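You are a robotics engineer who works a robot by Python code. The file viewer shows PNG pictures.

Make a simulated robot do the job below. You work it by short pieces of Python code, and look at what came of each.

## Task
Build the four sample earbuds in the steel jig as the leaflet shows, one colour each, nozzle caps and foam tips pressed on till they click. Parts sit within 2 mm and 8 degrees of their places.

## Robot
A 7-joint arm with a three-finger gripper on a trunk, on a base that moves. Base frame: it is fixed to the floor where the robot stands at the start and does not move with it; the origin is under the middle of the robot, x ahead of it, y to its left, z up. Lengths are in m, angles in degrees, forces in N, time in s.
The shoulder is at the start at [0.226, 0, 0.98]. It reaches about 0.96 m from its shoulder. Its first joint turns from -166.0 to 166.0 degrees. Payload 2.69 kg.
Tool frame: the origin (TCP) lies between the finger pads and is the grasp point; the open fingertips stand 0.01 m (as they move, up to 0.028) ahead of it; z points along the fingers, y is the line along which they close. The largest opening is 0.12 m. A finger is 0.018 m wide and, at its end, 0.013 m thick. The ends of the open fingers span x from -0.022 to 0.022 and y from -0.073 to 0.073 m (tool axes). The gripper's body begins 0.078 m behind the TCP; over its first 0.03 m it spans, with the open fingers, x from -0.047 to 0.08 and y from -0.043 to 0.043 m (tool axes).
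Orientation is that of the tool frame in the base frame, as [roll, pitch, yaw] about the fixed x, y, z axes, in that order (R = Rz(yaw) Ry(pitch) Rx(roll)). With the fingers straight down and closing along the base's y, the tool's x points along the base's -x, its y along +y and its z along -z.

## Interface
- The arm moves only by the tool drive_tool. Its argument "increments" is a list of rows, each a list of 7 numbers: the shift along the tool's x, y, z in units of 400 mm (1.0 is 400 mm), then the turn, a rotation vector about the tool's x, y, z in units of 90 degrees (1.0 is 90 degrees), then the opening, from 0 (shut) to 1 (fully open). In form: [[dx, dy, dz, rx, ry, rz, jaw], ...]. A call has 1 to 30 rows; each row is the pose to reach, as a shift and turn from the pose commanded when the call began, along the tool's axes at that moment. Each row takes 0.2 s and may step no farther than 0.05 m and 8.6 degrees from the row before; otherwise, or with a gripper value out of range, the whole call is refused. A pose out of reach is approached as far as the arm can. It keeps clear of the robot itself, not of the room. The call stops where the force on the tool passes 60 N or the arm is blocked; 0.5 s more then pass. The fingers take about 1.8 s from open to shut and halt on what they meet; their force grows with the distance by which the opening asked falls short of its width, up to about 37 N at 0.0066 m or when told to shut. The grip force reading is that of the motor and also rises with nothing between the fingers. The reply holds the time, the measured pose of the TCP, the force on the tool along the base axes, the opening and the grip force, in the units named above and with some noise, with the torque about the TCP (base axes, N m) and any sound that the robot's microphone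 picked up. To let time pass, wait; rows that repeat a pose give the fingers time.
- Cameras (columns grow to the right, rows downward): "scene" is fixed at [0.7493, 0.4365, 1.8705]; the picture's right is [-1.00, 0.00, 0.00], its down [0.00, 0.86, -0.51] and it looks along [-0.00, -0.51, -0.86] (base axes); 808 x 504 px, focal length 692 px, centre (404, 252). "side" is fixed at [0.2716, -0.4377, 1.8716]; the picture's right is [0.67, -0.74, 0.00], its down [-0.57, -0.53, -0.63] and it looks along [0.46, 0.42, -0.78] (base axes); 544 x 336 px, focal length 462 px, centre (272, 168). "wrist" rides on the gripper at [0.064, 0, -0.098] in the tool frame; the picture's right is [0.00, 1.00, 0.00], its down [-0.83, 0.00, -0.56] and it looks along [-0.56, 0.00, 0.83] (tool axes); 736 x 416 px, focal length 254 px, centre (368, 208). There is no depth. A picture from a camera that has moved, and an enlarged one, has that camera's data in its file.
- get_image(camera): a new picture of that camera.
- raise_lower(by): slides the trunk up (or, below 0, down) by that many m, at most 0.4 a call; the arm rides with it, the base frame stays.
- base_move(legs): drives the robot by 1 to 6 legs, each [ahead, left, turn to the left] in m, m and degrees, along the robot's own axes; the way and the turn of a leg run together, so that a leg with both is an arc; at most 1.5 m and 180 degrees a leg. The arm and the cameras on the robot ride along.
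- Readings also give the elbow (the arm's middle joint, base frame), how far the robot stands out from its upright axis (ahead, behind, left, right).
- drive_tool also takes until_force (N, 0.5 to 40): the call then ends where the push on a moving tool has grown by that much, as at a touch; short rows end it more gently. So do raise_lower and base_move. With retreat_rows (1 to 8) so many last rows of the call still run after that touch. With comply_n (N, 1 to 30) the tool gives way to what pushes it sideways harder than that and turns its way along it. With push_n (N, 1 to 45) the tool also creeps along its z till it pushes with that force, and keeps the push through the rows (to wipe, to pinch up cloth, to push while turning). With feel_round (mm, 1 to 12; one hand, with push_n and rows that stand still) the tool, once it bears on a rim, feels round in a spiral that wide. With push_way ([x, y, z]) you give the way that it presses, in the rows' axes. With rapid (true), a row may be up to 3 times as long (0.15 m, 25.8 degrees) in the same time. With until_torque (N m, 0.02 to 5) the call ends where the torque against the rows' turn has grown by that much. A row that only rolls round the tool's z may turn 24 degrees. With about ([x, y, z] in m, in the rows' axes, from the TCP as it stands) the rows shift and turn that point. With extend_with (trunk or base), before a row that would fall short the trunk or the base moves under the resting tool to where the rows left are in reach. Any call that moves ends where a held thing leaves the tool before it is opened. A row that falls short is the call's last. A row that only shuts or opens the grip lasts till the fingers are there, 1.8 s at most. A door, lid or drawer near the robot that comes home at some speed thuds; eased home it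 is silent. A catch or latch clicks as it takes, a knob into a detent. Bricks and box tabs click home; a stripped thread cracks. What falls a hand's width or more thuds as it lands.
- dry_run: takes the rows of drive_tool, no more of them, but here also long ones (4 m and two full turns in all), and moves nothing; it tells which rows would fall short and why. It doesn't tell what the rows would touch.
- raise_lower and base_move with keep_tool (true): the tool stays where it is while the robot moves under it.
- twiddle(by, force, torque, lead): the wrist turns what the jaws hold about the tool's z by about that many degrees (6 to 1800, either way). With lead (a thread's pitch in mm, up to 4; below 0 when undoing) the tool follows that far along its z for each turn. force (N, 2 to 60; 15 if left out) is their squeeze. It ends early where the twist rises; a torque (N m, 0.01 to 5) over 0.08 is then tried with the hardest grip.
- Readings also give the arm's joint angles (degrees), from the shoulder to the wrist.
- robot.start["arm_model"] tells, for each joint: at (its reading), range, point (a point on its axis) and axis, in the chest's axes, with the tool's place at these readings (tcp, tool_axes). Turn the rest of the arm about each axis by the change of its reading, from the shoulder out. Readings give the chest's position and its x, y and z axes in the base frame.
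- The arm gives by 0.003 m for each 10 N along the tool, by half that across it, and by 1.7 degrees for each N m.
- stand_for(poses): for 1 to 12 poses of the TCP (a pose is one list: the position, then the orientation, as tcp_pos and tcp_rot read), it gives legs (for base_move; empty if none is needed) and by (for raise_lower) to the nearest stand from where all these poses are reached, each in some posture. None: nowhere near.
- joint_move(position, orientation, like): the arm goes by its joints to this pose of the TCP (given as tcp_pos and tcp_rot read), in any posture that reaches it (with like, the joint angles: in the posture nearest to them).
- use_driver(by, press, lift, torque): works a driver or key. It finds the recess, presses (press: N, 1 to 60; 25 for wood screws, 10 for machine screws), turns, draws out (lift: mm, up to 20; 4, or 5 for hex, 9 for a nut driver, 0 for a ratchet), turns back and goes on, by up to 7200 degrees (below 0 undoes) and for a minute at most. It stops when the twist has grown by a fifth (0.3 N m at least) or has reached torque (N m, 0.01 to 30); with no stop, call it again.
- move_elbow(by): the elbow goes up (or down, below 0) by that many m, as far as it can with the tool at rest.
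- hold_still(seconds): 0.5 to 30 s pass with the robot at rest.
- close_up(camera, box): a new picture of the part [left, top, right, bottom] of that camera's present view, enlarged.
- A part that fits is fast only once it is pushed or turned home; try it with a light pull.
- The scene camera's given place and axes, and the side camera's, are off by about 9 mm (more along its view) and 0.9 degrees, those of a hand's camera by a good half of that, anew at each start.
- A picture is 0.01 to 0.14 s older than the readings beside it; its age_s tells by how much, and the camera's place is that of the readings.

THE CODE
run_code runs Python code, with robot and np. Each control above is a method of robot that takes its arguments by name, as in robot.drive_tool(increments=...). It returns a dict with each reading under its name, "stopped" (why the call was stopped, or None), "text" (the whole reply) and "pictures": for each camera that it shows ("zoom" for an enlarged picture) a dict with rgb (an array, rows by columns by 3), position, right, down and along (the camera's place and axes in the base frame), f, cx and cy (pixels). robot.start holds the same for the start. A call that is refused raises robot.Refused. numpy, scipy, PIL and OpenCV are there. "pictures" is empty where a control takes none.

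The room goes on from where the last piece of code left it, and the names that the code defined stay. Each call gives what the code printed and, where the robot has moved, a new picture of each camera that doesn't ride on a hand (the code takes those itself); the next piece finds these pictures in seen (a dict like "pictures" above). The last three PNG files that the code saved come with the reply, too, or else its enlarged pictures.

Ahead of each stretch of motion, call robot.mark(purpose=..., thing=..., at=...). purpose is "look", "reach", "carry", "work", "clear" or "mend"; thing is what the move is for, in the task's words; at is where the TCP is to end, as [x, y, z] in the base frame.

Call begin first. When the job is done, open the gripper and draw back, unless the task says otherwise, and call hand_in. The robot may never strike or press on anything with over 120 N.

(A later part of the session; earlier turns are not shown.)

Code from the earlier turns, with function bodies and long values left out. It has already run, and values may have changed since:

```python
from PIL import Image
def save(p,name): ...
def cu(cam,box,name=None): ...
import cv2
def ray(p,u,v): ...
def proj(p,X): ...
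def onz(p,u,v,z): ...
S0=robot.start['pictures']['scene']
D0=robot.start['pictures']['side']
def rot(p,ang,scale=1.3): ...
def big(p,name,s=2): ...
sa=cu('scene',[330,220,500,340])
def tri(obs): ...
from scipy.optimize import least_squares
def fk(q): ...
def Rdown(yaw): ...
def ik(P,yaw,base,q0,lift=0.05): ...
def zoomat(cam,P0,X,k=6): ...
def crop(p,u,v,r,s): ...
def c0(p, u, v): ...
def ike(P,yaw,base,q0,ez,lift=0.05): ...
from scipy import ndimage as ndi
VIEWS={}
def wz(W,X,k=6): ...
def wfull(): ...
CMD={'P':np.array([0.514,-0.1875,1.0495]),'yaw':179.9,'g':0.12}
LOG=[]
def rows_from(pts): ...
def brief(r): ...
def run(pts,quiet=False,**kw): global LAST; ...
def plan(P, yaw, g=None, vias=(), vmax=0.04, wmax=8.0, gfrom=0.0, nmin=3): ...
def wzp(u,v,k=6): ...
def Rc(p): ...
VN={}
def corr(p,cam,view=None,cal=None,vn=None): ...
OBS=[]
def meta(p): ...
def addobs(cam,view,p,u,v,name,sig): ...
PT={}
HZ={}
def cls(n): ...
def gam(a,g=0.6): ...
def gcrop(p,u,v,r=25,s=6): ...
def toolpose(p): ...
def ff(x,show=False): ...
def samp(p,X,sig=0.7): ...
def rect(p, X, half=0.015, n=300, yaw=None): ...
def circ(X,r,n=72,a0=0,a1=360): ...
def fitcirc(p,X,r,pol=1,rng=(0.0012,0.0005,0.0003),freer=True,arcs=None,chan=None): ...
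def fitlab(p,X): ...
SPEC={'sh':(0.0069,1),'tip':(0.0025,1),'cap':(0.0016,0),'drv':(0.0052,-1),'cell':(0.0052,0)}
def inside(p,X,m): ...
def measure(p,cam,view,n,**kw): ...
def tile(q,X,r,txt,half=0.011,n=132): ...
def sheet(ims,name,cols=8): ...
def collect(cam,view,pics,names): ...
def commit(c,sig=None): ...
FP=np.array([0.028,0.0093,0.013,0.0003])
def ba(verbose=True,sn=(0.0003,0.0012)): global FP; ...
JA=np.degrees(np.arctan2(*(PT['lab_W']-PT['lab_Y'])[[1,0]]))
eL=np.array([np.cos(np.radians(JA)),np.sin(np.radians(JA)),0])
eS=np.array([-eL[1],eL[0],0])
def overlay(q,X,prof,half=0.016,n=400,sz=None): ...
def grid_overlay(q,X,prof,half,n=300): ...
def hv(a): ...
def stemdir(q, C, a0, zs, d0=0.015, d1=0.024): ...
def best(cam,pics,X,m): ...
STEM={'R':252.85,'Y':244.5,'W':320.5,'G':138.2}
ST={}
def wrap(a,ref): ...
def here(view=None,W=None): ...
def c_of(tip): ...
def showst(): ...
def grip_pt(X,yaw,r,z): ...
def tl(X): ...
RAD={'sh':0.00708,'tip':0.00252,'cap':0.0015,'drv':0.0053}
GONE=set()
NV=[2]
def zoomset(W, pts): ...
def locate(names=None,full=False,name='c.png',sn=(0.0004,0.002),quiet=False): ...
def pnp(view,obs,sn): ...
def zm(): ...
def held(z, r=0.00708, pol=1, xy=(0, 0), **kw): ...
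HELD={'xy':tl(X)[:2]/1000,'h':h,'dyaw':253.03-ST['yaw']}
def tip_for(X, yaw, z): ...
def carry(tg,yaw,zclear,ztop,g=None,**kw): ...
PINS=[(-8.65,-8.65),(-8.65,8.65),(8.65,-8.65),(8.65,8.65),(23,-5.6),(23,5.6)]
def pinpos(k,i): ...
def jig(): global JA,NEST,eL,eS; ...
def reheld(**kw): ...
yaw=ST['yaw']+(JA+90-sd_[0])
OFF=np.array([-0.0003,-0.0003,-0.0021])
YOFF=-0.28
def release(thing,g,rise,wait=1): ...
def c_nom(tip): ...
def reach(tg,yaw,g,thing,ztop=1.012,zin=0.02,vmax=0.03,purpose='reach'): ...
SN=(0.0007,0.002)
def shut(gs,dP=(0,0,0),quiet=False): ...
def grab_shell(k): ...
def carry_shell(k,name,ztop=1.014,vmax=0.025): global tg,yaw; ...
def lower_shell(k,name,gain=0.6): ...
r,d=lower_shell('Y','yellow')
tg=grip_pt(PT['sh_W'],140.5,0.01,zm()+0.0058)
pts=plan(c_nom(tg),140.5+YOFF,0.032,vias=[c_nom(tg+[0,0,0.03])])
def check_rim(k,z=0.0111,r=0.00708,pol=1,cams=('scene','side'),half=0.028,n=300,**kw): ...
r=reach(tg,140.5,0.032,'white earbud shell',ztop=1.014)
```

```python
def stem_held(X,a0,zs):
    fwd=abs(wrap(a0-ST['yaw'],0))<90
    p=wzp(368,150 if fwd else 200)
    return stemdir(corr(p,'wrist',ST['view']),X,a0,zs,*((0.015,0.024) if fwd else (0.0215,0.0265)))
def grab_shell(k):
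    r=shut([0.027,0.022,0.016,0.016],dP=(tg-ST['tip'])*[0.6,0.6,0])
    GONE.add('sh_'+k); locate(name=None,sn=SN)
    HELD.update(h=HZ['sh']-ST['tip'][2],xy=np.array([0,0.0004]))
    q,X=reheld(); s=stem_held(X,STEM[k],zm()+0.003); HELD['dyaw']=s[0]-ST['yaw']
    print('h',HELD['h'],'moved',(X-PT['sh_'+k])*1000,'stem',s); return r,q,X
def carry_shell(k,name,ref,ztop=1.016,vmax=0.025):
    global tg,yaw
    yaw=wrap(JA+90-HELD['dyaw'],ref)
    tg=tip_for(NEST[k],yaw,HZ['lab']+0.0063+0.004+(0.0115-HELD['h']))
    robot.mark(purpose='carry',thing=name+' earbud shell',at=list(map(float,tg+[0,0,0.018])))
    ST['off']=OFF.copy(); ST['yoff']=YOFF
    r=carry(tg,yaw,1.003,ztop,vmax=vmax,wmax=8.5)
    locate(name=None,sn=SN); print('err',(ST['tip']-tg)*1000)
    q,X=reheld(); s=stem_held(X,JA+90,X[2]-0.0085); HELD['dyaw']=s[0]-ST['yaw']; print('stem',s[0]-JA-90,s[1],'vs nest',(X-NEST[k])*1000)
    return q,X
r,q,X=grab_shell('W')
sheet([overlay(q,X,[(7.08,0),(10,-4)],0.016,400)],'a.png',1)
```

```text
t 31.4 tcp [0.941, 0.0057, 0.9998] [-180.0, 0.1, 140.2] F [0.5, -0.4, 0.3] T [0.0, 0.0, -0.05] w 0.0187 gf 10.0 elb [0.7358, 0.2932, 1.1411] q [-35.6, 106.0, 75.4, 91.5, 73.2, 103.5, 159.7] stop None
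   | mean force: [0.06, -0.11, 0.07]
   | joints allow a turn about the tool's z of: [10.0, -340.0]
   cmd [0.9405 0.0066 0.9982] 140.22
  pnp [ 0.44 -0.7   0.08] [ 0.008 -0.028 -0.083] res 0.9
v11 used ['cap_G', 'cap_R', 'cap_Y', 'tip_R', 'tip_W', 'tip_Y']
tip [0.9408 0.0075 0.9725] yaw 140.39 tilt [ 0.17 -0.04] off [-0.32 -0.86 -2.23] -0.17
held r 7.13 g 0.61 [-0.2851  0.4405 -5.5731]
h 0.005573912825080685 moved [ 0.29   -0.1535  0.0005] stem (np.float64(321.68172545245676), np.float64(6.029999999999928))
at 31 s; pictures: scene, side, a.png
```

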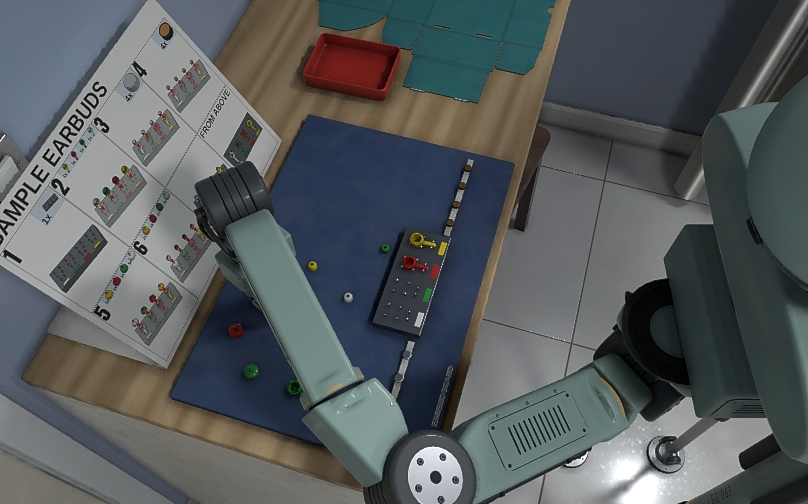

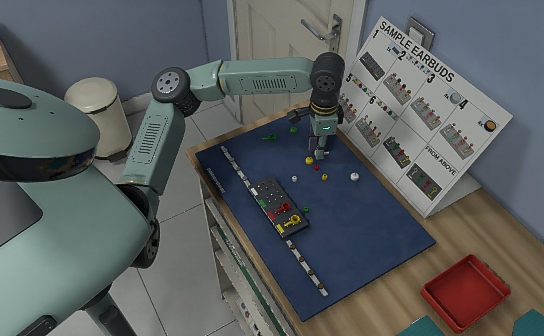

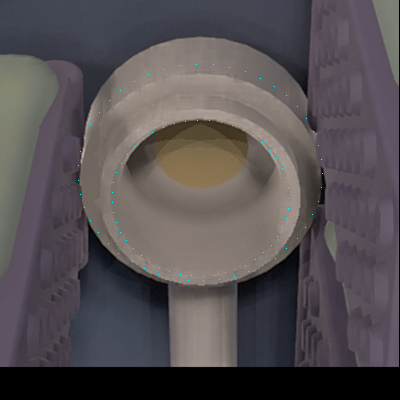

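```python
q,X=carry_shell('W','white',343)
save(wzp(368,190,4),'a.png')
```

```text
t 37.3 tcp [0.7722, 0.0263, 1.0249] [180.0, 0.0, -18.4] F [-0.3, 0.0, -0.4] T [-0.03, -0.05, 0.04] w 0.0187 gf 9.8 elb [0.6584, 0.3614, 1.1894] q [-53.8, 113.7, 63.5, 121.2, 55.9, 98.1, -57.2] stop None
   | joints allow a turn about the tool's z of: [240.0, -120.0]
   cmd [0.771  0.027  1.0252] 341.66
  pnp [ 1.17  0.31 -0.43] [ 0.041 -0.093 -0.015] res 0.2
v12 used ['tip_G', 'tip_W']
tip [0.7717 0.0265 0.998 ] yaw 341.76 tilt [ 0.05 -0.06] off [-0.73  0.48 -0.83] -0.10
err [ 0.4302 -0.7759 -1.2732]
held r 7.05 g 0.72 [-0.3324  0.4668 -5.5739]
stem -0.21485917317464498 2.3999999999999706 vs nest [ 0.3715 -0.7788 20.5269]
at 37 s; pictures: scene, side, a.png
```

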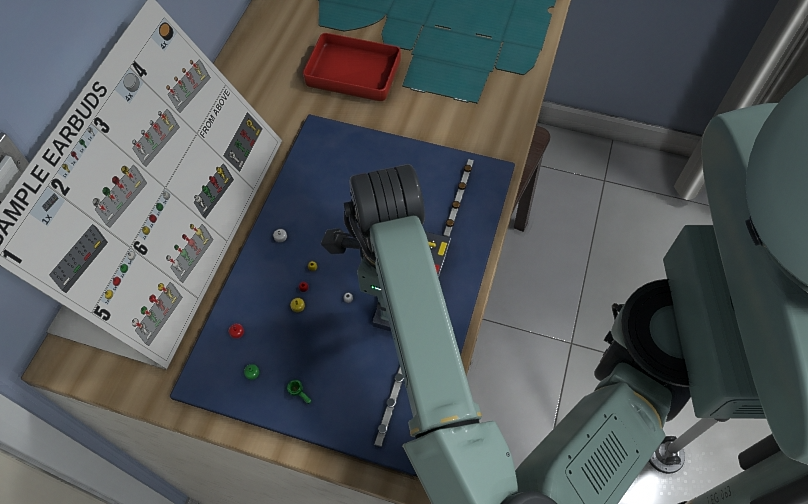

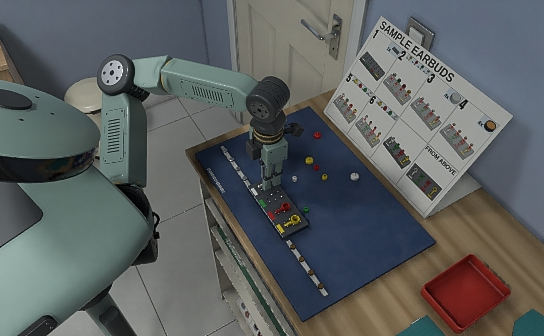

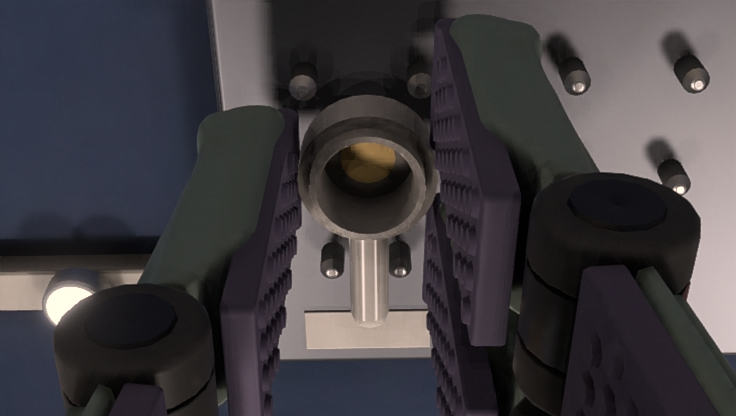

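```python
def pin_tiles(items,view):
    pics=zoomset(ST['W'],[(pinpos(k,i),0.003) for k,i in items]); tiles=[]
    for (k,i),p in zip(items,pics):
        if p is None: continue
        q=corr(p,'wrist',view); X,rr,g=fitcirc(q,pinpos(k,i),0.00065,-1,rng=(0.0006,0.0003,0.0002),freer=True)
        d=X-pinpos(k,i); print(k,i,'%.2f %.2f r %.2f g %.1f'%(d@eS*1000,d@eL*1000,rr*1000,g),end=' | ')
        tiles.append(tile(q,pinpos(k,i),0.0007,f'{k}{i}',half=0.003,n=110))
    return tiles
sheet(pin_tiles([('W',0),('W',1),('W',4),('W',5),('G',0),('G',1),('G',2),('R',0),('R',1),('Y',0),('Y',1)],ST['view']),'a.png',11)
```

```text
W 0 -0.07 0.24 r 1.00 g 0.7 | W 1 -0.30 0.35 r 1.09 g 0.5 | W 4 -0.66 0.03 r 0.85 g 0.8 | W 5 -0.59 -0.12 r 0.86 g 0.9 | G 0 -0.36 0.20 r 0.73 g 0.8 | G 1 -0.36 0.02 r 0.71 g 0.9 | G 2 -0.52 0.02 r 0.68 g 0.9 | R 0 -0.36 0.29 r 0.71 g 1.0 | R 1 -0.33 0.18 r 0.75 g 0.8 | Y 0 -0.34 0.42 r 0.73 g 0.9 | Y 1 -0.34 0.15 r 0.75 g 0.9 |
at 37 s; pictures: a.png
```

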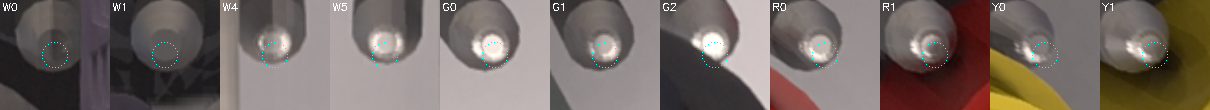

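```python
def jig():
    global JA,eL,eS,NEST
    L=np.array([PT['lab_'+k] for k in 'YRGW']); c=L.mean(0); d=(L-c).T@np.array([-1.5,-.5,.5,1.5])
    JA=np.degrees(np.arctan2(d[1],d[0])); eL=hv(JA); eS=hv(JA+90)
    NEST={k:c+(i-1.5)*0.04*eL-0.0389*eS for i,k in enumerate('YRGW')}
jig()
def pinpos(k,i): a,b=PINS[i]; return NEST[k]+(a*eS+b*eL)/1000+[0,0,0.0059]
r,d=lower_shell('W','white',0.7)
save(wzp(368,190,4),'b.png')
assert not r['stopped'] and np.linalg.norm(d[:2])<0.001
r=release('white earbud shell',0.026,0.018)
tg=grip_pt(PT['sh_G'],318.2,0.01,zm()+0.0058)
r=reach(tg,318.2,0.032,'green earbud shell',ztop=1.012)
locate(name=None,sn=SN); print('err',(ST['tip']-tg)*1000,'shell in tool',tl(PT['sh_G']))
sheet(check_rim('W'),'c.png',2)
save(wzp(368,180,4),'a.png')
```

```text
t 38.9 tcp [0.77, 0.0264, 1.0173] [180.0, 0.0, -18.5] F [0.7, 0.7, 0.1] T [0.03, -0.02, 0.02] w 0.0187 gf 10.3 elb [0.6551, 0.364, 1.1856] q [-54.0, 113.3, 64.1, 122.0, 56.5, 97.5, -57.3] stop stopped in row 4: the force on the tool changed by as much as was asked; the commanded pose now lies on the row's line, as far along as the tool got
   | joints allow a turn about the tool's z of: [240.0, -120.0]
   | stopped in row 4: the force on the tool changed by as much as was asked; the commanded pose now lies on the row's line, as far along as the tool got
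   cmd [0.77   0.0264 1.0173] 341.81
  pnp [-0.32 -0.04  0.42] [-0.033 -0.025 -0.069] res 0.6
held r 7.08 g 0.70 [-0.313   0.4578 -5.5739]
vs nest [-0.3047 -0.2493 13.5367] err [-0.323  -0.2464  1.1633]
Traceback (most recent call last):
  File "code38", line 11, in <module>
    assert not r['stopped'] and np.linalg.norm(d[:2])<0.001
           ^^^^^^^^^^^^^^^^^^^^^^^^^^^^^^^^^^^^^^^^^^^^^^^^
AssertionError
at 39 s; pictures: scene, side, b.png
```

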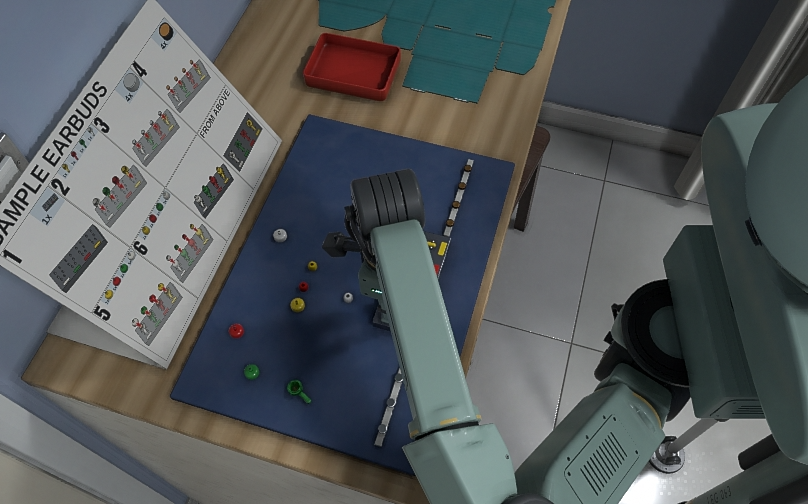

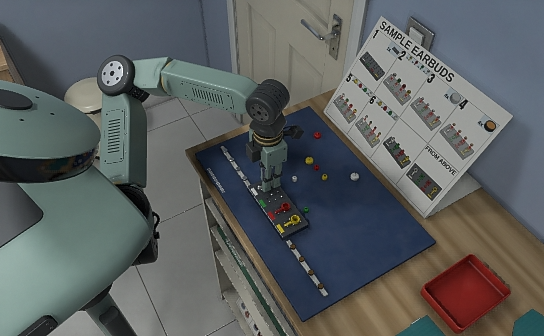

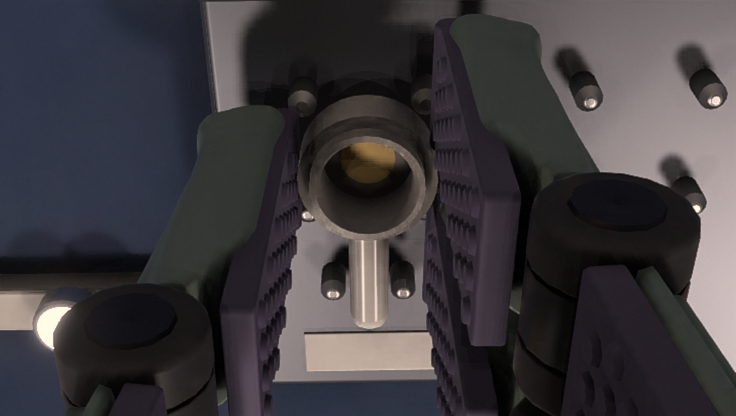

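```python
CMD['P']=np.array([0.77087,0.0275,ST['tip'][2]+0.028-0.0017])
def run(pts,quiet=False,**kw):
    global LAST
    r=robot.drive_tool(increments=rows_from(pts),**kw)
    P,yaw,g=pts[-1]
    CMD['g']=g; CMD['yaw']=yaw; CMD['P']=np.array(P,float)
    if r['stopped'] or 'push_n' in kw: CMD['P'][2]=r['tcp_pos'][2]-0.0012; CMD['unsure']=True
    LOG.append((CMD['P'].copy(),CMD['yaw'],{k:v for k,v in r.items() if k!='pictures'})); LAST=r
    if not quiet or r['stopped']: brief(r); print('   cmd',CMD['P'],round(CMD['yaw'],2))
    return r
def brief(r):
    print('t',r['t'],'tcp',r['tcp_pos'],r['tcp_rot'],'F',r['ft_force'],'w',r['grip_width'],'gf',r['grip_force'],'elbz',r['elbow'][2],'q7',r['joint angles'][6])
    known=('t:','tcp_pos','tcp_rot','ft_force','ft_torque','grip_width','grip_force','joint angles','elbow','trunk travel','robot x','stands out','chest ','joints allow')
    for l in r['text'].split('\n'):
        if not l.startswith(known): print('   |',l)
r=release('white earbud shell',0.026,0.018)
tg=grip_pt(PT['sh_G'],318.2,0.01,zm()+0.0058)
r=reach(tg,318.2,0.032,'green earbud shell',ztop=1.012)
locate(name=None,sn=SN); print('err',(ST['tip']-tg)*1000,'shell in tool',tl(PT['sh_G']))
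sheet(check_rim('W'),'c.png',2)
save(wzp(368,180,4),'a.png')
```

```text
t 43.6 tcp [0.9014, 0.1339, 0.9991] [179.9, -0.1, -42.3] F [0.6, 0.3, 0.0] w 0.0326 gf 0.1 elbz 1.1374 q7 -9.1
   cmd [0.9008 0.134  0.9982] 317.92
  pnp [0.02 0.42 0.09] [ 0.057 -0.016 -0.091] res 0.4
v14 used ['cap_G', 'sh_G', 'tip_W']
tip [0.9026 0.1346 0.9721] yaw 318.02 tilt [-0.09 -0.14] off [-1.84 -0.6  -1.83] -0.10
err [ 1.5427  0.3037 -0.2731] shell in tool [-0.9394  1.6498 -5.9689]
   W scene [ 0.06 -0.37 11.1 ] r 7.06 g 0.82
   W side [ 0.07 -0.48 11.1 ] r 7.09 g 0.86
   both [ 0.09 -0.42 11.02] miss 0.03
at 44 s; pictures: scene, side, c.png, a.png
```

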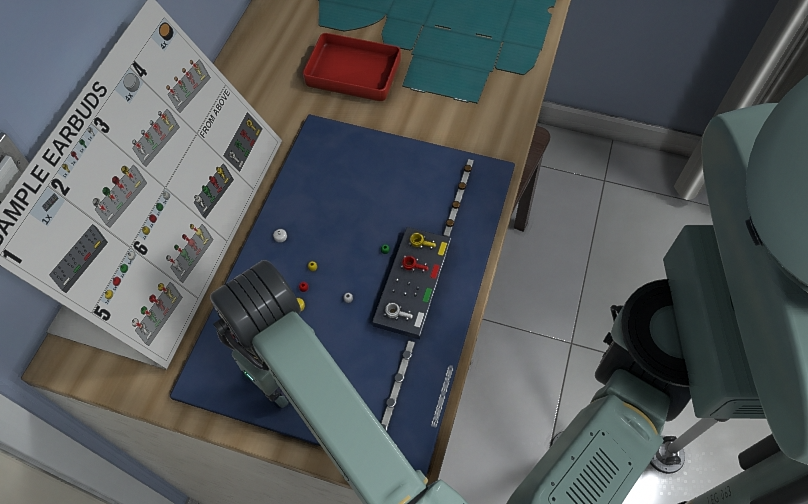

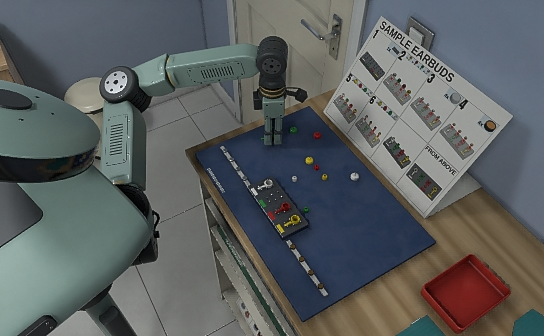

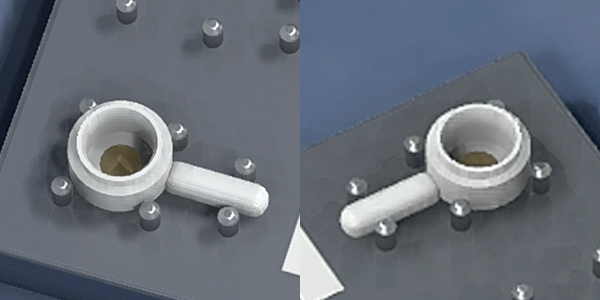

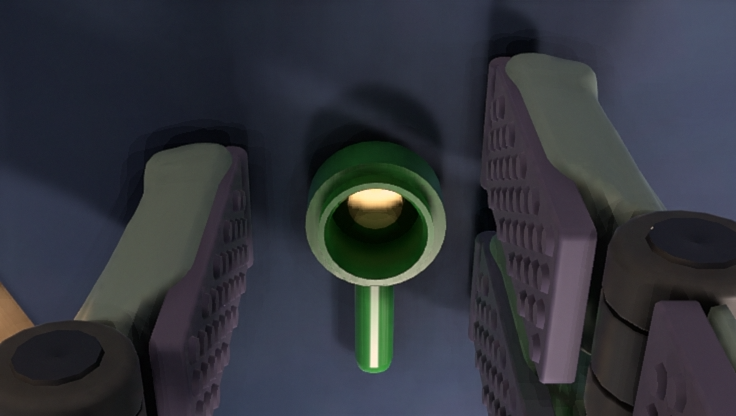

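```python
def stemdir(q,C,a0,zs,d0=0.015,d1=0.024):
    a=a0
    for it in range(3):
        e1=hv(a); e2=hv(a+90); d=np.linspace(d0,d1,19); t=np.arange(-0.007,0.007,0.00003)
        S=samp(q,np.r_[C[:2],zs]+d[:,None,None]*e1+t[None,:,None]*e2).mean(0)
        sgl=S@np.array([-.5,1,-.5]); g=ndi.gaussian_filter1d(sgl,3,order=1)
        l=t[np.argmax(g*((t<-0.0016)&(t>-0.0045)))]; r=t[np.argmin(g*((t>0.0016)&(t<0.0045)))]
        a+=np.degrees((l+r)/2/((d0+d1)/2))
    return a,(r-l)*1000
SPEC['js']=SPEC['sh']; RAD['js']=0.00709
def add_js(k,cams=('scene','side')):
    n='js_'+k; PT.setdefault(n,NEST[k]+[0,0,0.01103]); HZ.setdefault('js',PT[n][2]); Xs=[]
    for cam,P0 in (('scene',S0),('side',D0)):
        if cam not in cams: continue
        p=zoomat(cam,corr(P0,cam),NEST[k]); q,X,rr,g=measure(p,cam,None,n)
        if g>0.7 and abs(rr-0.00709)<0.00012: commit((cam,0,p,n,q,X,rr,g)); Xs.append(X)
    if Xs: PT[n]=np.mean(Xs,0)
    print(n,len(Xs),((PT[n]-NEST[k])*1000).round(2))
for k in 'YRW': add_js(k)
def locate(names=None,full=False,name=None,sn=(0.0007,0.002),quiet=False):
    view='v%d'%NV[0]; NV[0]+=1
    W=wfull(); names=[n for n in (names or sorted(PT)) if n not in GONE and cls(n) in list(RAD)+['lab']]
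    names=[n for n in names if np.linalg.norm(PT[n]-W['position'])<0.33]
    pics=zoomset(W,[(PT[n],{'lab':0.012,'sh':0.008,'js':0.008,'drv':0.006,'jd':0.006}.get(cls(n),0.0035)) for n in names])
    n0=len(OBS); got=[]
    for it in range(2):
        got=[]; tiles=[]; del OBS[n0:]
        for n,p in zip(names,pics):
            if p is None: continue
            try:
                small=cls(n) in ('cap','jc')
                kw={} if cls(n)=='lab' else {'rng':(0.001,0.0005,0.0003)[it:],'freer':False} if small else {'rng':(0.0016,0.0007,0.0003)[it:]}
                q,X,r,g=measure(p,'wrist',view,n,**kw)
            except Exception as e: continue
            d=np.linalg.norm(X-PT[n]); lim=0.003 if it==0 or view not in VN else 0.0005
            if cls(n)=='lab': ok=172<r<190 and d<lim
            else: ok=g>(0.72 if it==0 else 0.66) and d<lim and (small or abs(r-RAD[cls(n)])<0.00013)
            tiles.append(tile(q,X,r if cls(n)!='lab' else 0.001,f'{n} {"ok" if ok else "NO"} {g:.1f}',n=100))
            if ok: got.append(('wrist',view,p,n,q,X,r,g))
        for c in got: commit(c)
        if got: res=pnp(view,OBS[n0:],sn)
    if name and tiles: sheet(tiles,name,10)
    VIEWS[view]={'W':meta(W)}
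    if full: ba(verbose=not quiet,sn=sn)
    here(view,W)
    if not quiet or len(got)<3: print(view,'used',' '.join(c[3] for c in got),'res',res if got else None); showst()
    return view
def pnp(view,obs,sn):
    def f(x):
        e=[]
        for cam,v,p,u,w,n,s in obs:
            q=corr(p,'wrist',view,vn={view:x}); d=(PT[n]-q['position'])@q['along']
            e+=list((proj(q,PT[n])-[u,w])*d/q['f']/s)
        e=np.array(e); e=np.sign(e)*np.sqrt(4*np.log1p(e*e/4))
        return np.r_[e,x[:3]/sn[0],x[3:]/sn[1]]
    def f1(x):
        e=f(x); e[:-6]=np.sign(e[:-6])*np.sqrt(4*np.sqrt(np.expm1(np.minimum(e[:-6]**2/4,50))+1)-4); return e
    s=least_squares(f1,np.zeros(6),x_scale=0.001); s=least_squares(f,s.x,x_scale=0.001); VN[view]=s.x
    return float(np.abs(s.fun[:-6]).max().round(1))
r,q,X=grab_shell('G')
assert 0.018<r['grip_width']<0.0205 and HELD['h']>0.0047
q,X=carry_shell('G','green',343,ztop=1.014)
save(wzp(368,190,4),'a.png')
```

```text
js_Y 2 [ 0.53 -0.27 11.03]
js_R 2 [ 0.48  0.49 11.03]
js_W 2 [ 0.09 -0.41 11.03]
t 45.2 tcp [0.9005, 0.1341, 1.0011] [179.9, -0.1, -42.3] F [-0.2, -0.5, -0.4] w 0.0189 gf 10.3 elbz 1.1374 q7 -9.2
   | mean force: [-0.18, -0.27, 0.18]
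   cmd [0.8999 0.1338 0.9982] 317.92
v15 used cap_G js_W tip_W res 0.2
tip [0.9016 0.1347 0.9732] yaw 318.04 tilt [-0.17 -0.11] off [-1.69 -0.84 -2.96] -0.12
held r 7.16 g 0.80 [-0.2389  0.4903 -4.8399]
h 0.004840392775452118 moved [0.2257 0.4433 0.0013] stem (np.float64(138.52228875976047), np.float64(5.90999999999993))
t 48.0 tcp [0.7582, -0.0118, 1.0272] [180.0, 0.0, -17.3] F [-0.2, 1.0, 0.2] w 0.0189 gf 9.8 elbz 1.1878 q7 -65.4
   cmd [ 0.7596 -0.0113  1.0259] 342.47
v16 used drv_1 drv_2 js_W js_Y lab_Y tip_G tip_W res 1.1
tip [ 0.7587 -0.0123  1.0003] yaw 342.90 tilt [0.05 0.04] off [ 0.83  0.98 -2.43] -0.42
err [-1.1289 -1.2794  0.3263]
held r 7.07 g 0.70 [-0.3494  0.4824 -4.8405]
stem 0.03580986219510862 5.729999999999931 vs nest [-1.2353 -1.2436 22.1257]
at 48 s; pictures: scene, side, a.png
```

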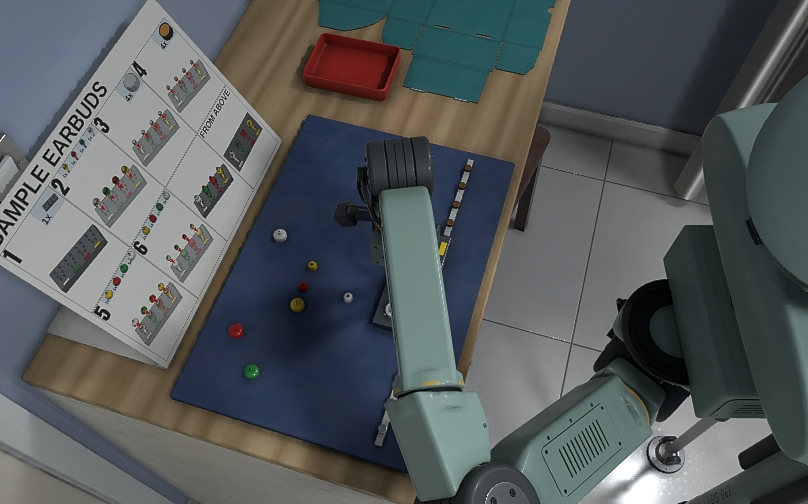

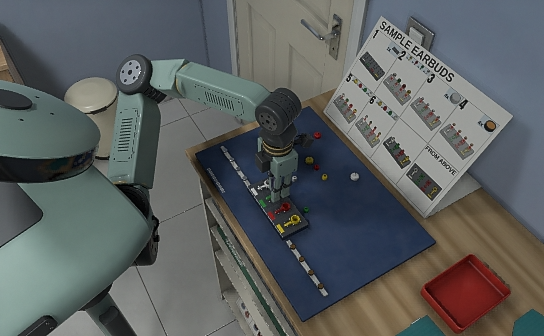

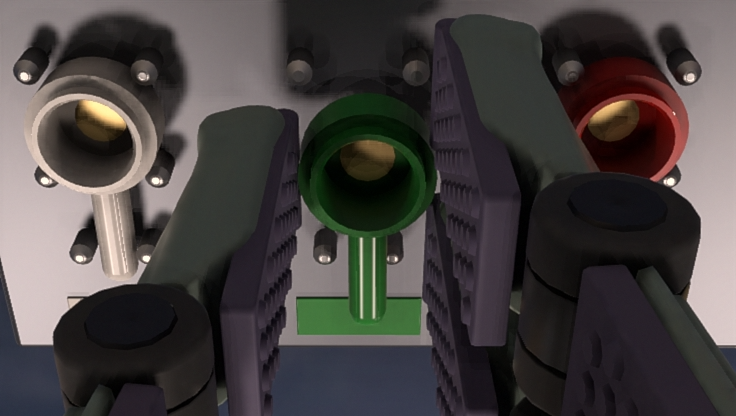

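```python
def lower_shell(k,name,gain=0.6):
    yaw=CMD['yaw']+wrap(JA+90-HELD['dyaw']-ST['yaw'],0)*gain
    zt=max(HZ['lab']+0.0078,HZ['lab']+0.0115-HELD['h']+0.0002)
    tg=tip_for(NEST[k],ST['yaw'],zt); d=tg-ST['tip']; d[:2]*=gain
    robot.mark(purpose='carry',thing=name+' earbud shell',at=list(map(float,tg+[0,0,0.028])))
    P=CMD['P'].copy()
    r=run([(P+[d[0],d[1],d[2]*f],yaw,CMD['g']) for f in (0.1,0.3,0.55,0.8,1.0)],until_force=3)
    locate(quiet=True); q,X=reheld(); print('vs nest',(X-NEST[k])*1000,'err',(ST['tip']-tg)*1000)
    return r,(X-NEST[k])
r,d=lower_shell('G','green',0.8); showst()
save(wzp(368,190,4),'a.png')
```

```text
t 49.7 tcp [0.7611, -0.0112, 1.0196] [179.9, 0.0, -17.4] F [0.0, 0.9, 0.1] w 0.0189 gf 10.3 elbz 1.1814 q7 -65.0
   | stopped in row 5: the force on the tool changed by as much as was asked; the commanded pose now lies on the row's line, as far along as the tool got
   cmd [ 0.7606 -0.0103  1.0184] 342.44
held r 7.13 g 0.76 [-0.303   0.5086 -4.8403]
vs nest [ 1.1534  0.746  15.1351] err [1.1176 0.7773 2.4942]
tip [ 0.7611 -0.0103  0.9933] yaw 342.82 tilt [ 0.   -0.08] off [-0.53 -0.05 -2.94] -0.38
at 50 s; pictures: scene, side, a.png
```

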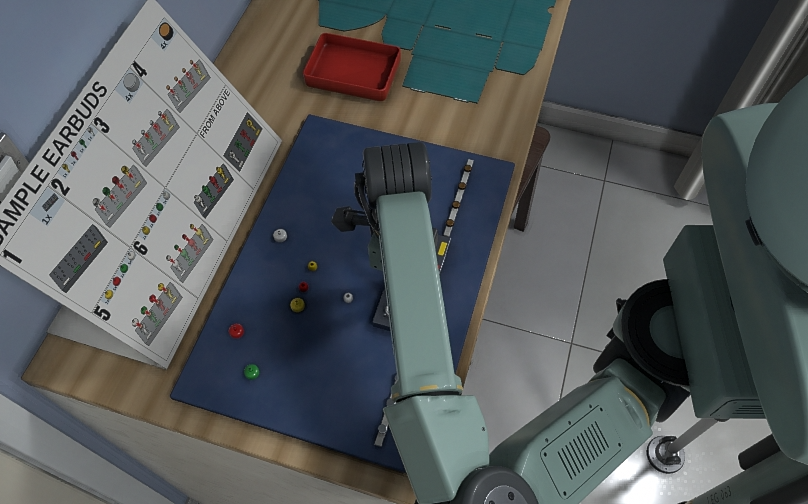

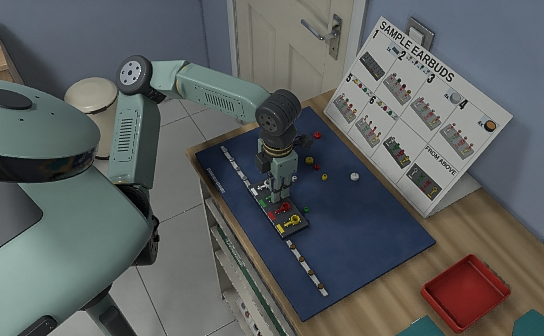

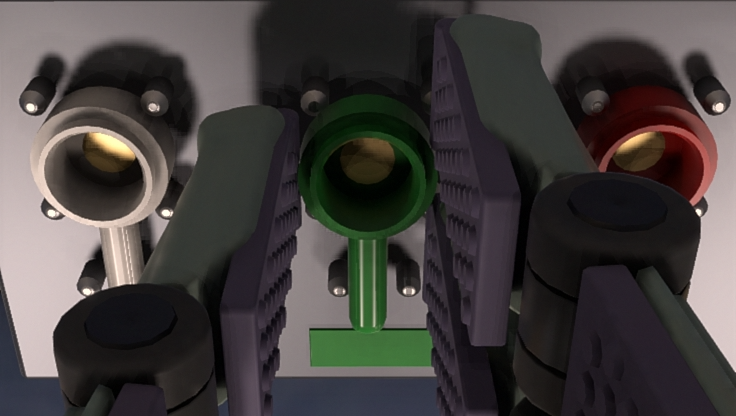

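```python
P=CMD['P'].copy(); d=np.array([-0.0009,-0.0006,0])
robot.mark(purpose='carry',thing='green earbud shell',at=list(map(float,ST['tip']+d+[0,0,0.025])))
r=run([(P+d+[0,0,z],CMD['yaw'],CMD['g']) for z in (-0.0002,-0.001,-0.002,-0.0026)],until_force=3)
locate(); q,X=reheld(); print('vs nest',(X-NEST['G'])*1000)
save(wzp(368,190,4),'a.png')
```

```text
t 50.8 tcp [0.7598, -0.0115, 1.0181] [180.0, 0.1, -17.4] F [-0.1, -0.3, 0.6] w 0.0189 gf 9.8 elbz 1.1814 q7 -65.3
   cmd [ 0.7597 -0.0109  1.0158] 342.44
v18 used js_W js_Y lab_G tip_G tip_W res 0.8
tip [ 0.7601 -0.0114  0.9911] yaw 342.80 tilt [-0.02 -0.01] off [-0.46  0.52 -3.3 ] -0.35
held r 7.12 g 0.71 [-0.3133  0.5065 -4.8404]
vs nest [ 0.1684 -0.4228 12.8971]
at 51 s; pictures: scene, side, a.png
```

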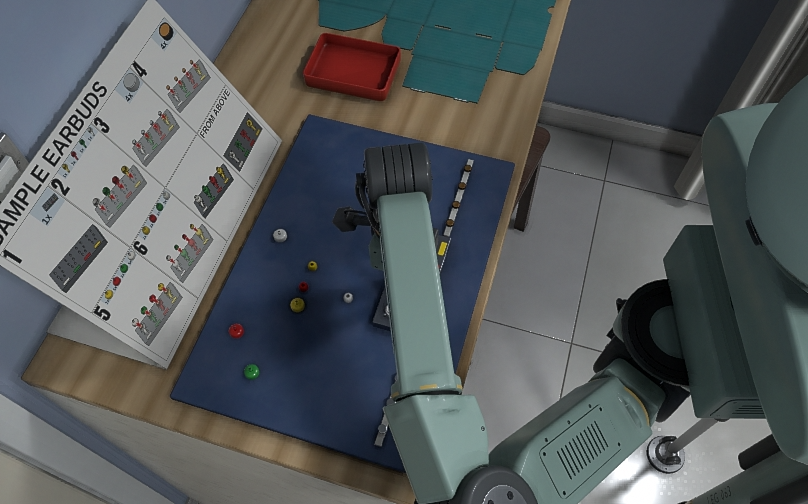

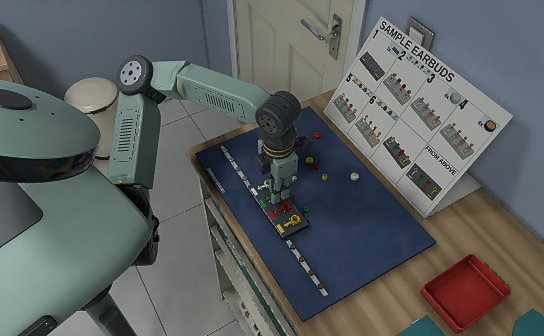

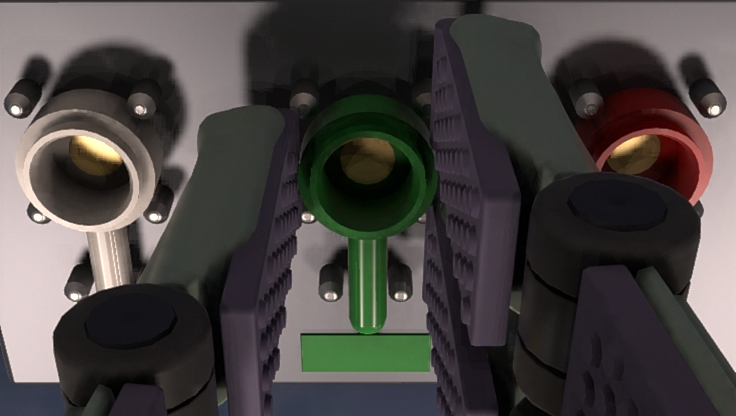

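```python
r=release('green earbud shell',0.026,0.018)
ba(sn=(0.0007,0.002)); jig()
q=corr(sa,'scene')
for uv in [(225,430),(425,484),(371,29),(554,75)]:
    X=onz(q,*uv,HZ['lab']-0.0004); print(uv,'W',((X-PT['lab_W'])@eL*1000).round(1),'Y',((X-PT['lab_Y'])@eL*1000).round(1),'S',((X-NEST['W'])@eS*1000).round(1))
print('cell1',(PT['cell_1']-PT['lab_W'])@eL,'drv1',(PT['drv_1']-PT['lab_Y'])@eL, 'tipG',(PT['tip_G']-NEST['Y'])@eS)
for n in sorted(PT):
    if n not in GONE: print(n,PT[n],end='; ')
print([ (l[0]-np.array(l[2]['tcp_pos'])).round(4).tolist() for l in LOG[-8:]])
Image.new('RGB',(8,8)).save('a.png')
```

```text
scene [4.52 4.22 1.46] [-0.411 -0.652 -0.217] sd [0.93 0.96 1.19] [0.052 0.053 0.053] rms 0.044
side [ 2.27 -1.26  0.02] [ 0.685  0.019 -0.312] sd [1.13 0.98 1.37] [0.048 0.058 0.055] rms 0.080
wrist [-0.18 -1.37 -3.66] [-0.114  0.315 -0.303] sd [0.13 0.11 0.25] [0.037 0.046 0.047] rms 0.048
  v2 [0.02 0.53 0.18] [-0.011  0.069 -0.042]
  v3 [ 0.01 -0.3   0.  ] [-0.032 -0.102  0.005]
  v4 [-0.44 -1.17  0.05] [-0.089  0.006  0.005]
  v5 [ 0.7   0.9  -0.08] [-0.008 -0.073 -0.052]
  v6 [0.77 0.23 0.13] [ 0.077 -0.044 -0.08 ]
  v7 [ 0.34  0.12 -0.38] [ 0.047  0.002 -0.044]
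  v8 [-0.02 -0.25 -0.38] [0.01  0.004 0.035]
  v9 [-0.17  0.02 -0.09] [ 0.08  -0.018 -0.028]
{'cap': 0.98224, 'cell': 0.97763, 'drv': 0.97743, 'js': 0.99425, 'lab': 0.98331, 'sh': 0.97829, 'tip': 0.97695} sd [0.3  0.4  0.29 0.29 0.29 0.29 0.29] FP [28.1526  9.3224 12.9487  0.2175]
  out wrist v7 lab_Y [-0.13  0.58]
(225, 430) W 23.0 Y 143.0 S -22.4
(425, 484) W 22.1 Y 142.1 S 46.6
(371, 29) W -141.2 Y -21.1 S -22.2
(554, 75) W -141.7 Y -21.6 S 45.6
cell1 0.05218951988520855 drv1 -0.050938868135163545 tipG -0.04422541162803909
cap_G [0.962  0.1106 0.9822]; cap_R [0.9908 0.0504 0.9822]; cap_W [ 0.9441 -0.1069  0.9822]; cap_Y [0.9077 0.0097 0.9822]; cell_1 [0.7505 0.0872 0.9776]; cell_2 [0.761  0.1202 0.9776]; cell_3 [0.7714 0.1547 0.9776]; cell_4 [0.7818 0.1892 0.9776]; drv_1 [ 0.6862 -0.1265  0.9774]; drv_2 [ 0.6759 -0.1601  0.9774]; drv_3 [ 0.6654 -0.1954  0.9774]; drv_4 [ 0.655  -0.2299  0.9774]; js_R [ 0.7482 -0.0495  0.9942]; js_W [0.7708 0.0261 0.9942]; js_Y [ 0.7367 -0.0886  0.9942]; lab_G [ 0.722  -0.0005  0.9833]; lab_R [ 0.7104 -0.0388  0.9833]; lab_W [0.7336 0.0378 0.9833]; lab_Y [ 0.6989 -0.0772  0.9833]; tip_G [ 0.784  -0.0829  0.9769]; tip_R [ 0.9013 -0.0191  0.9769]; tip_W [ 0.8356 -0.0018  0.9769]; tip_Y [ 0.8909 -0.0536  0.9769]; [[0.0, 0.0, 0.0], [-0.0002, -0.0003, -0.001], [-0.0006, 0.0001, -0.0009], [-0.0006, -0.0003, -0.0029], [0.0014, 0.0005, -0.0013], [-0.0005, 0.0009, -0.0012], [-0.0001, 0.0006, -0.0023], [0.0006, -0.0001, -0.001]]
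at 52 s; pictures: scene, side, a.png
```

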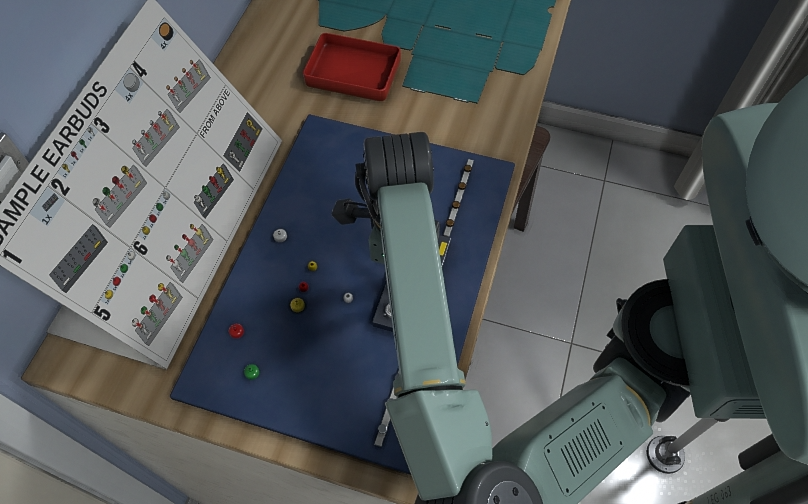

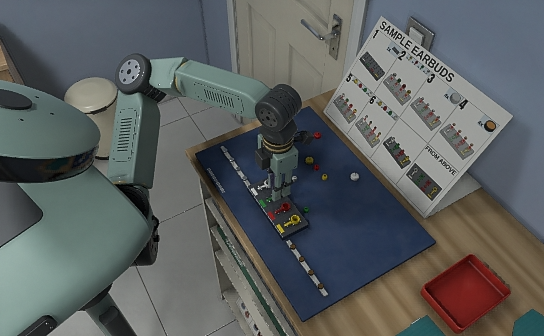

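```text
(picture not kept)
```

```python
OFF=np.array([-0.0003,0.0002,-0.0030])
def ftz(g): return 0.02815-(0.058-np.sqrt(0.058**2-(g/2-0.018)**2))
def cur(): return CMD['P']-OFF-[0,0,0.028]
def travel(tg,yaw,g=None,zlift=None,ztop=None,zin=None,vmax=0.03,wmax=8.0,**kw):
    # lift (if asked), arc over, and come down gently from zin above the target
    a=cur(); d=np.r_[(tg-a)[:2],0]; L=np.linalg.norm(d); u=d/max(L,1e-6); vias=[]
    if zlift is not None and zlift>a[2]+0.003: vias.append(np.r_[(a+u*min(0.002,L*0.04))[:2],zlift])
    top=np.r_[tg[:2],tg[2]+zin]
    vias.append(np.r_[(a+d*0.55)[:2],max(ztop,top[2]+0.004)])
    vias.append(np.r_[(tg-u*min(0.006,L*0.1))[:2],max(top[2]+0.004,min(ztop,top[2]+0.008))])
    pts=plan(c_nom(top),yaw+YOFF,g,vias=[c_nom(v) for v in vias],vmax=vmax,wmax=wmax)
    g=pts[-1][2]
    fr=(0.55,0.22,0.06,0.0) if zin>0.012 else (0.4,0.1,0.0)
    pts+=[(c_nom(tg+[0,0,zin*f]),yaw+YOFF,g) for f in fr]
    return run(pts,**kw)
YW=JA+180
def reach_disc(n,thing,depth=0.0038,yaw=None,zin=0.018):
    global tg
    yaw=yaw or YW
    tg=grip_pt(PT[n],yaw,0.006,PT[n][2]-depth)
    robot.mark(purpose='reach',thing=thing,at=list(map(float,tg+[0,0,0.028])))
    r=travel(tg,yaw,0.021,ztop=1.012,zin=zin)
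    locate(); print('err',(ST['tip']-tg)*1000,'part in tool',tl(PT[n]))
reach_disc('cell_1','battery cell')
q=corr(wzp(368,170),'wrist',ST['view'])
sheet([overlay(q,PT['cell_1'],[(5.5,0),(6,-0.5),(6,-5.4)],0.016,400)]+check_rim('G',n=400),'a.png',3)
```

```text
t 56.0 tcp [0.751, 0.0884, 0.9994] [-179.9, 0.0, -107.1] F [0.1, -0.1, -0.2] w 0.021 gf 0.1 elbz 1.1568 q7 35.6
   cmd [0.7509 0.0872 0.9988] 252.92
v19 used cap_G lab_W tip_W res 0.6
tip [0.75   0.0875 0.9742] yaw 253.18 tilt [0.08 0.03] off [ 0.82 -0.29 -3.39] -0.26
err [-1.1196  0.4865  0.3903] part in tool [ 0.1386 -0.5381 -3.4092]
   G scene [ 0.49  0.12 11.1 ] r 6.58 g 0.28
   G side [ 0.27 -0.48 11.1 ] r 7.10 g 0.90
   both [ 0.54 -0.19 10.54] miss 0.04
at 56 s; pictures: scene, side, a.png
```

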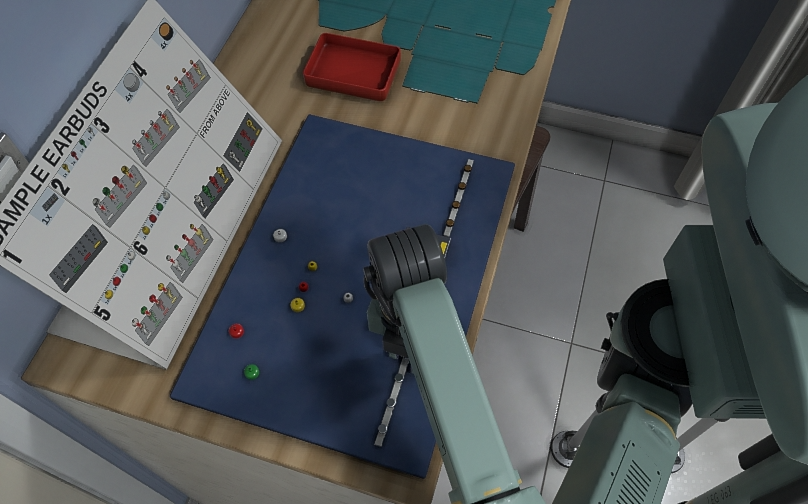

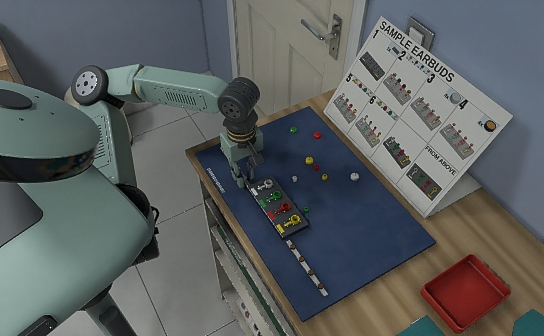

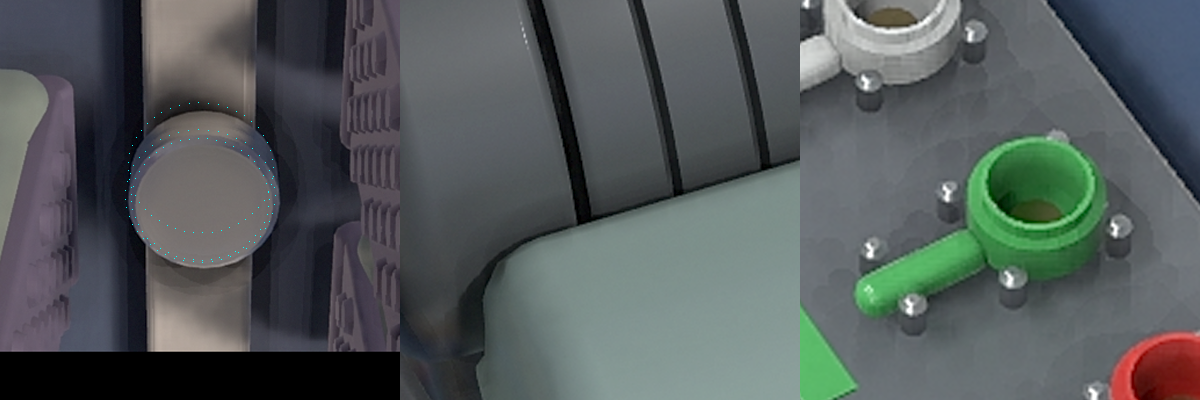

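```python
add_js('G',cams=('side',))
def fit_cell(X0,view=None,p=None):
    q=corr(p or wzp(368,170),'wrist',view or ST['view']); y=ST['yaw']
    X,rr,g=fitcirc(q,np.asarray(X0)-[0,0,0.0005],0.00597,0,rng=(0.0008,0.0004,0.00025),freer=False,arcs=[(y+95,y+265)])
    return q,X+[0,0,0.0005],rr,g
def fit_drv(X0,view=None,p=None):
    q=corr(p or wzp(368,170),'wrist',view or ST['view'])
    X,rr,g=fitcirc(q,X0,0.0053,-1,rng=(0.0012,0.0005,0.0003),chan=(1,0,-0.7)); return q,X,rr,g
def grab_disc(n,fit,depth=0.0038,gain=0.6):
    q,X,rr,g=fit(PT[n]); print('seen',tl(X),'g',g)
    t=grip_pt(X,ST['yaw'],0.006,PT[n][2]-depth); d=(t-ST['tip'])*[gain,gain,0.7]
    r=shut([0.0175,0.0135,0.0075,0.0075],dP=d)
    GONE.add(n); locate(quiet=True)
    HELD.update(h=PT[n][2]-ST['tip'][2],fit=fit)
    q,X2,rr,g=fit(np.r_[(ST['tip']+0.0007*hv(ST['yaw']-90))[:2],PT[n][2]]); HELD['xy']=tl(X2)[:2]/1000
    print('held',tl(X2),'r %.2f g %.2f'%(rr*1000,g),'moved',(X2-X)*1000); return r,q,X2
r,q,X=grab_disc('cell_1',fit_cell)
def fingers_on(q,g,im_fn=None):
    return [ST['tip']+ST['R']@[k*FP[2]+s*FP[1],sy*(g+FP[3])/2,ftz(g)-0.028] for k,s,sy in [(0,1,-1),(0,-1,-1),(1,1,1),(1,-1,1),(-1,1,1),(-1,-1,1)]]
im=np.ascontiguousarray(gam(q['rgb'].astype(float),0.7))
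for u in np.r_[proj(q,np.array(fingers_on(q,r['grip_width']))),proj(q,circ(X-[0,0,0.0005],0.006,36)),proj(q,circ(X-[0,0,0.005],0.006,36))]: cv2.circle(im,(int(u[0]),int(u[1])),1,(0,255,255),-1)
Image.fromarray(im).save('a.png')
```

```text
js_G 1 [ 0.32 -0.45 11.03]
seen [-0.4566 -0.2688 -3.409 ] g 0.9824561403508771
t 57.4 tcp [0.751, 0.0885, 1.0012] [-179.9, 0.0, -107.1] F [-0.6, -0.6, 0.3] w 0.0103 gf 18.1 elbz 1.1568 q7 35.7
   | mean force: [-0.15, -0.14, -0.03]
   cmd [0.7515 0.0873 0.9986] 252.92
held [-0.292   0.7152 -4.4355] r 5.97 g 0.88 moved [0.1771 0.1155 0.    ]
at 57 s; pictures: scene, side, a.png
```

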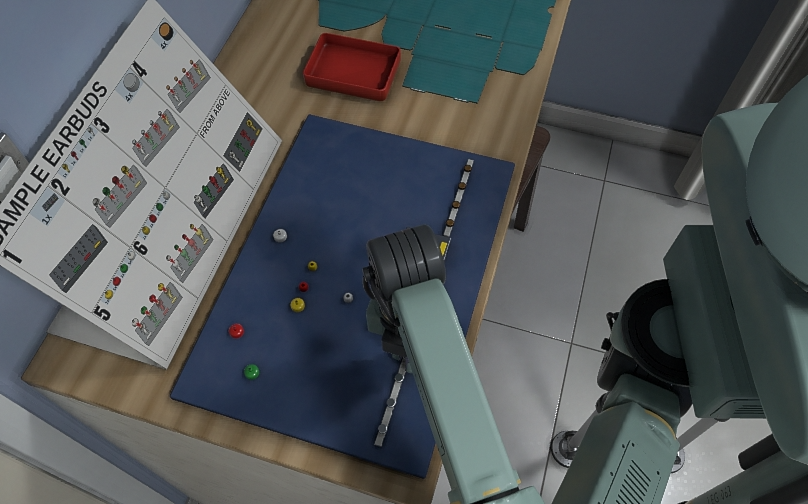

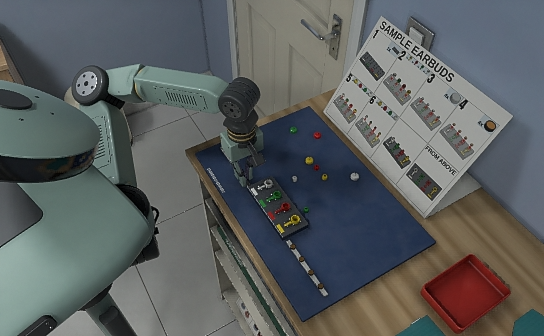

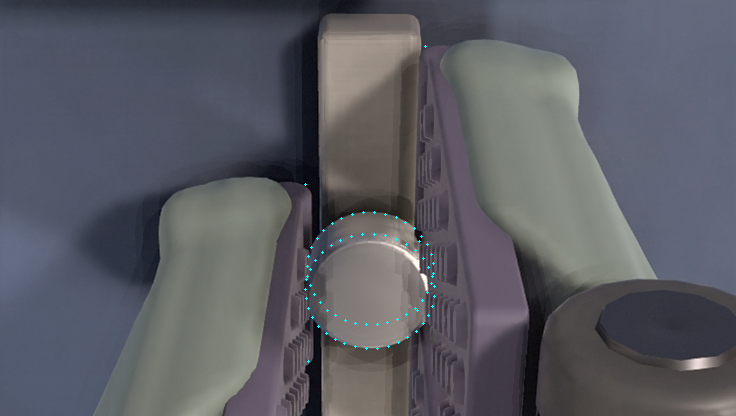

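```python
def refit_held():
    X0=ST['tip']+ST['R']@[HELD['xy'][0],HELD['xy'][1],-HELD['h']]
    q,X,rr,g=HELD['fit'](X0); print('held',tl(X),'r %.2f g %.2f'%(rr*1000,g))
    if g>0.6: HELD['xy']=tl(X)[:2]/1000
    return q,X
def draw(q,circles,name='a.png'):
    im=np.ascontiguousarray(gam(q['rgb'].astype(float),0.7))
    for X,rr,col in circles:
        for u in proj(q,circ(X,rr,40)): cv2.circle(im,(int(u[0]),int(u[1])),1,col,-1)
    if name: Image.fromarray(im[:,140:600]).save(name)
    return im[:,140:600]
def carry_disc(k,thing,H,gap=0.003):
    global tg
    J=PT['js_'+k]; yaw=CMD['yaw']-YOFF
    tg=tip_for(J,yaw,J[2]+gap+H-HELD['h'])
    robot.mark(purpose='carry',thing=thing,at=list(map(float,tg+[0,0,0.024])))
    r=travel(tg,yaw,zlift=1.0,ztop=1.012,zin=0.008)
    locate(); q,X=refit_held(); print('vs shell',(X-J)*1000,'err',(ST['tip']-tg)*1000)
    return q,X,draw(q,[(J,0.0071,(0,255,255)),(X-[0,0,0.0005],0.006,(255,255,0))])
q,X,im=carry_disc('W','battery cell',0.005)
```

```text
t 59.4 tcp [0.7702, 0.0262, 1.0245] [-179.9, 0.1, -107.1] F [0.3, 0.7, -0.9] w 0.0103 gf 19.1 elbz 1.1895 q7 31.4
   cmd [0.7711 0.0259 1.0228] 252.92
v21 used cap_R cap_Y lab_G tip_R tip_W tip_Y res 0.6
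tip [0.7714 0.0258 0.9977] yaw 253.15 tilt [ 0.13 -0.01] off [-0.3   0.07 -2.83] -0.24
held [-0.348   0.7294 -4.4323] r 5.97 g 0.86
vs shell [-0.0038  0.1854  7.8333] err [ 0.0037  0.1265 -0.1652]
at 59 s; pictures: scene, side, a.png
```

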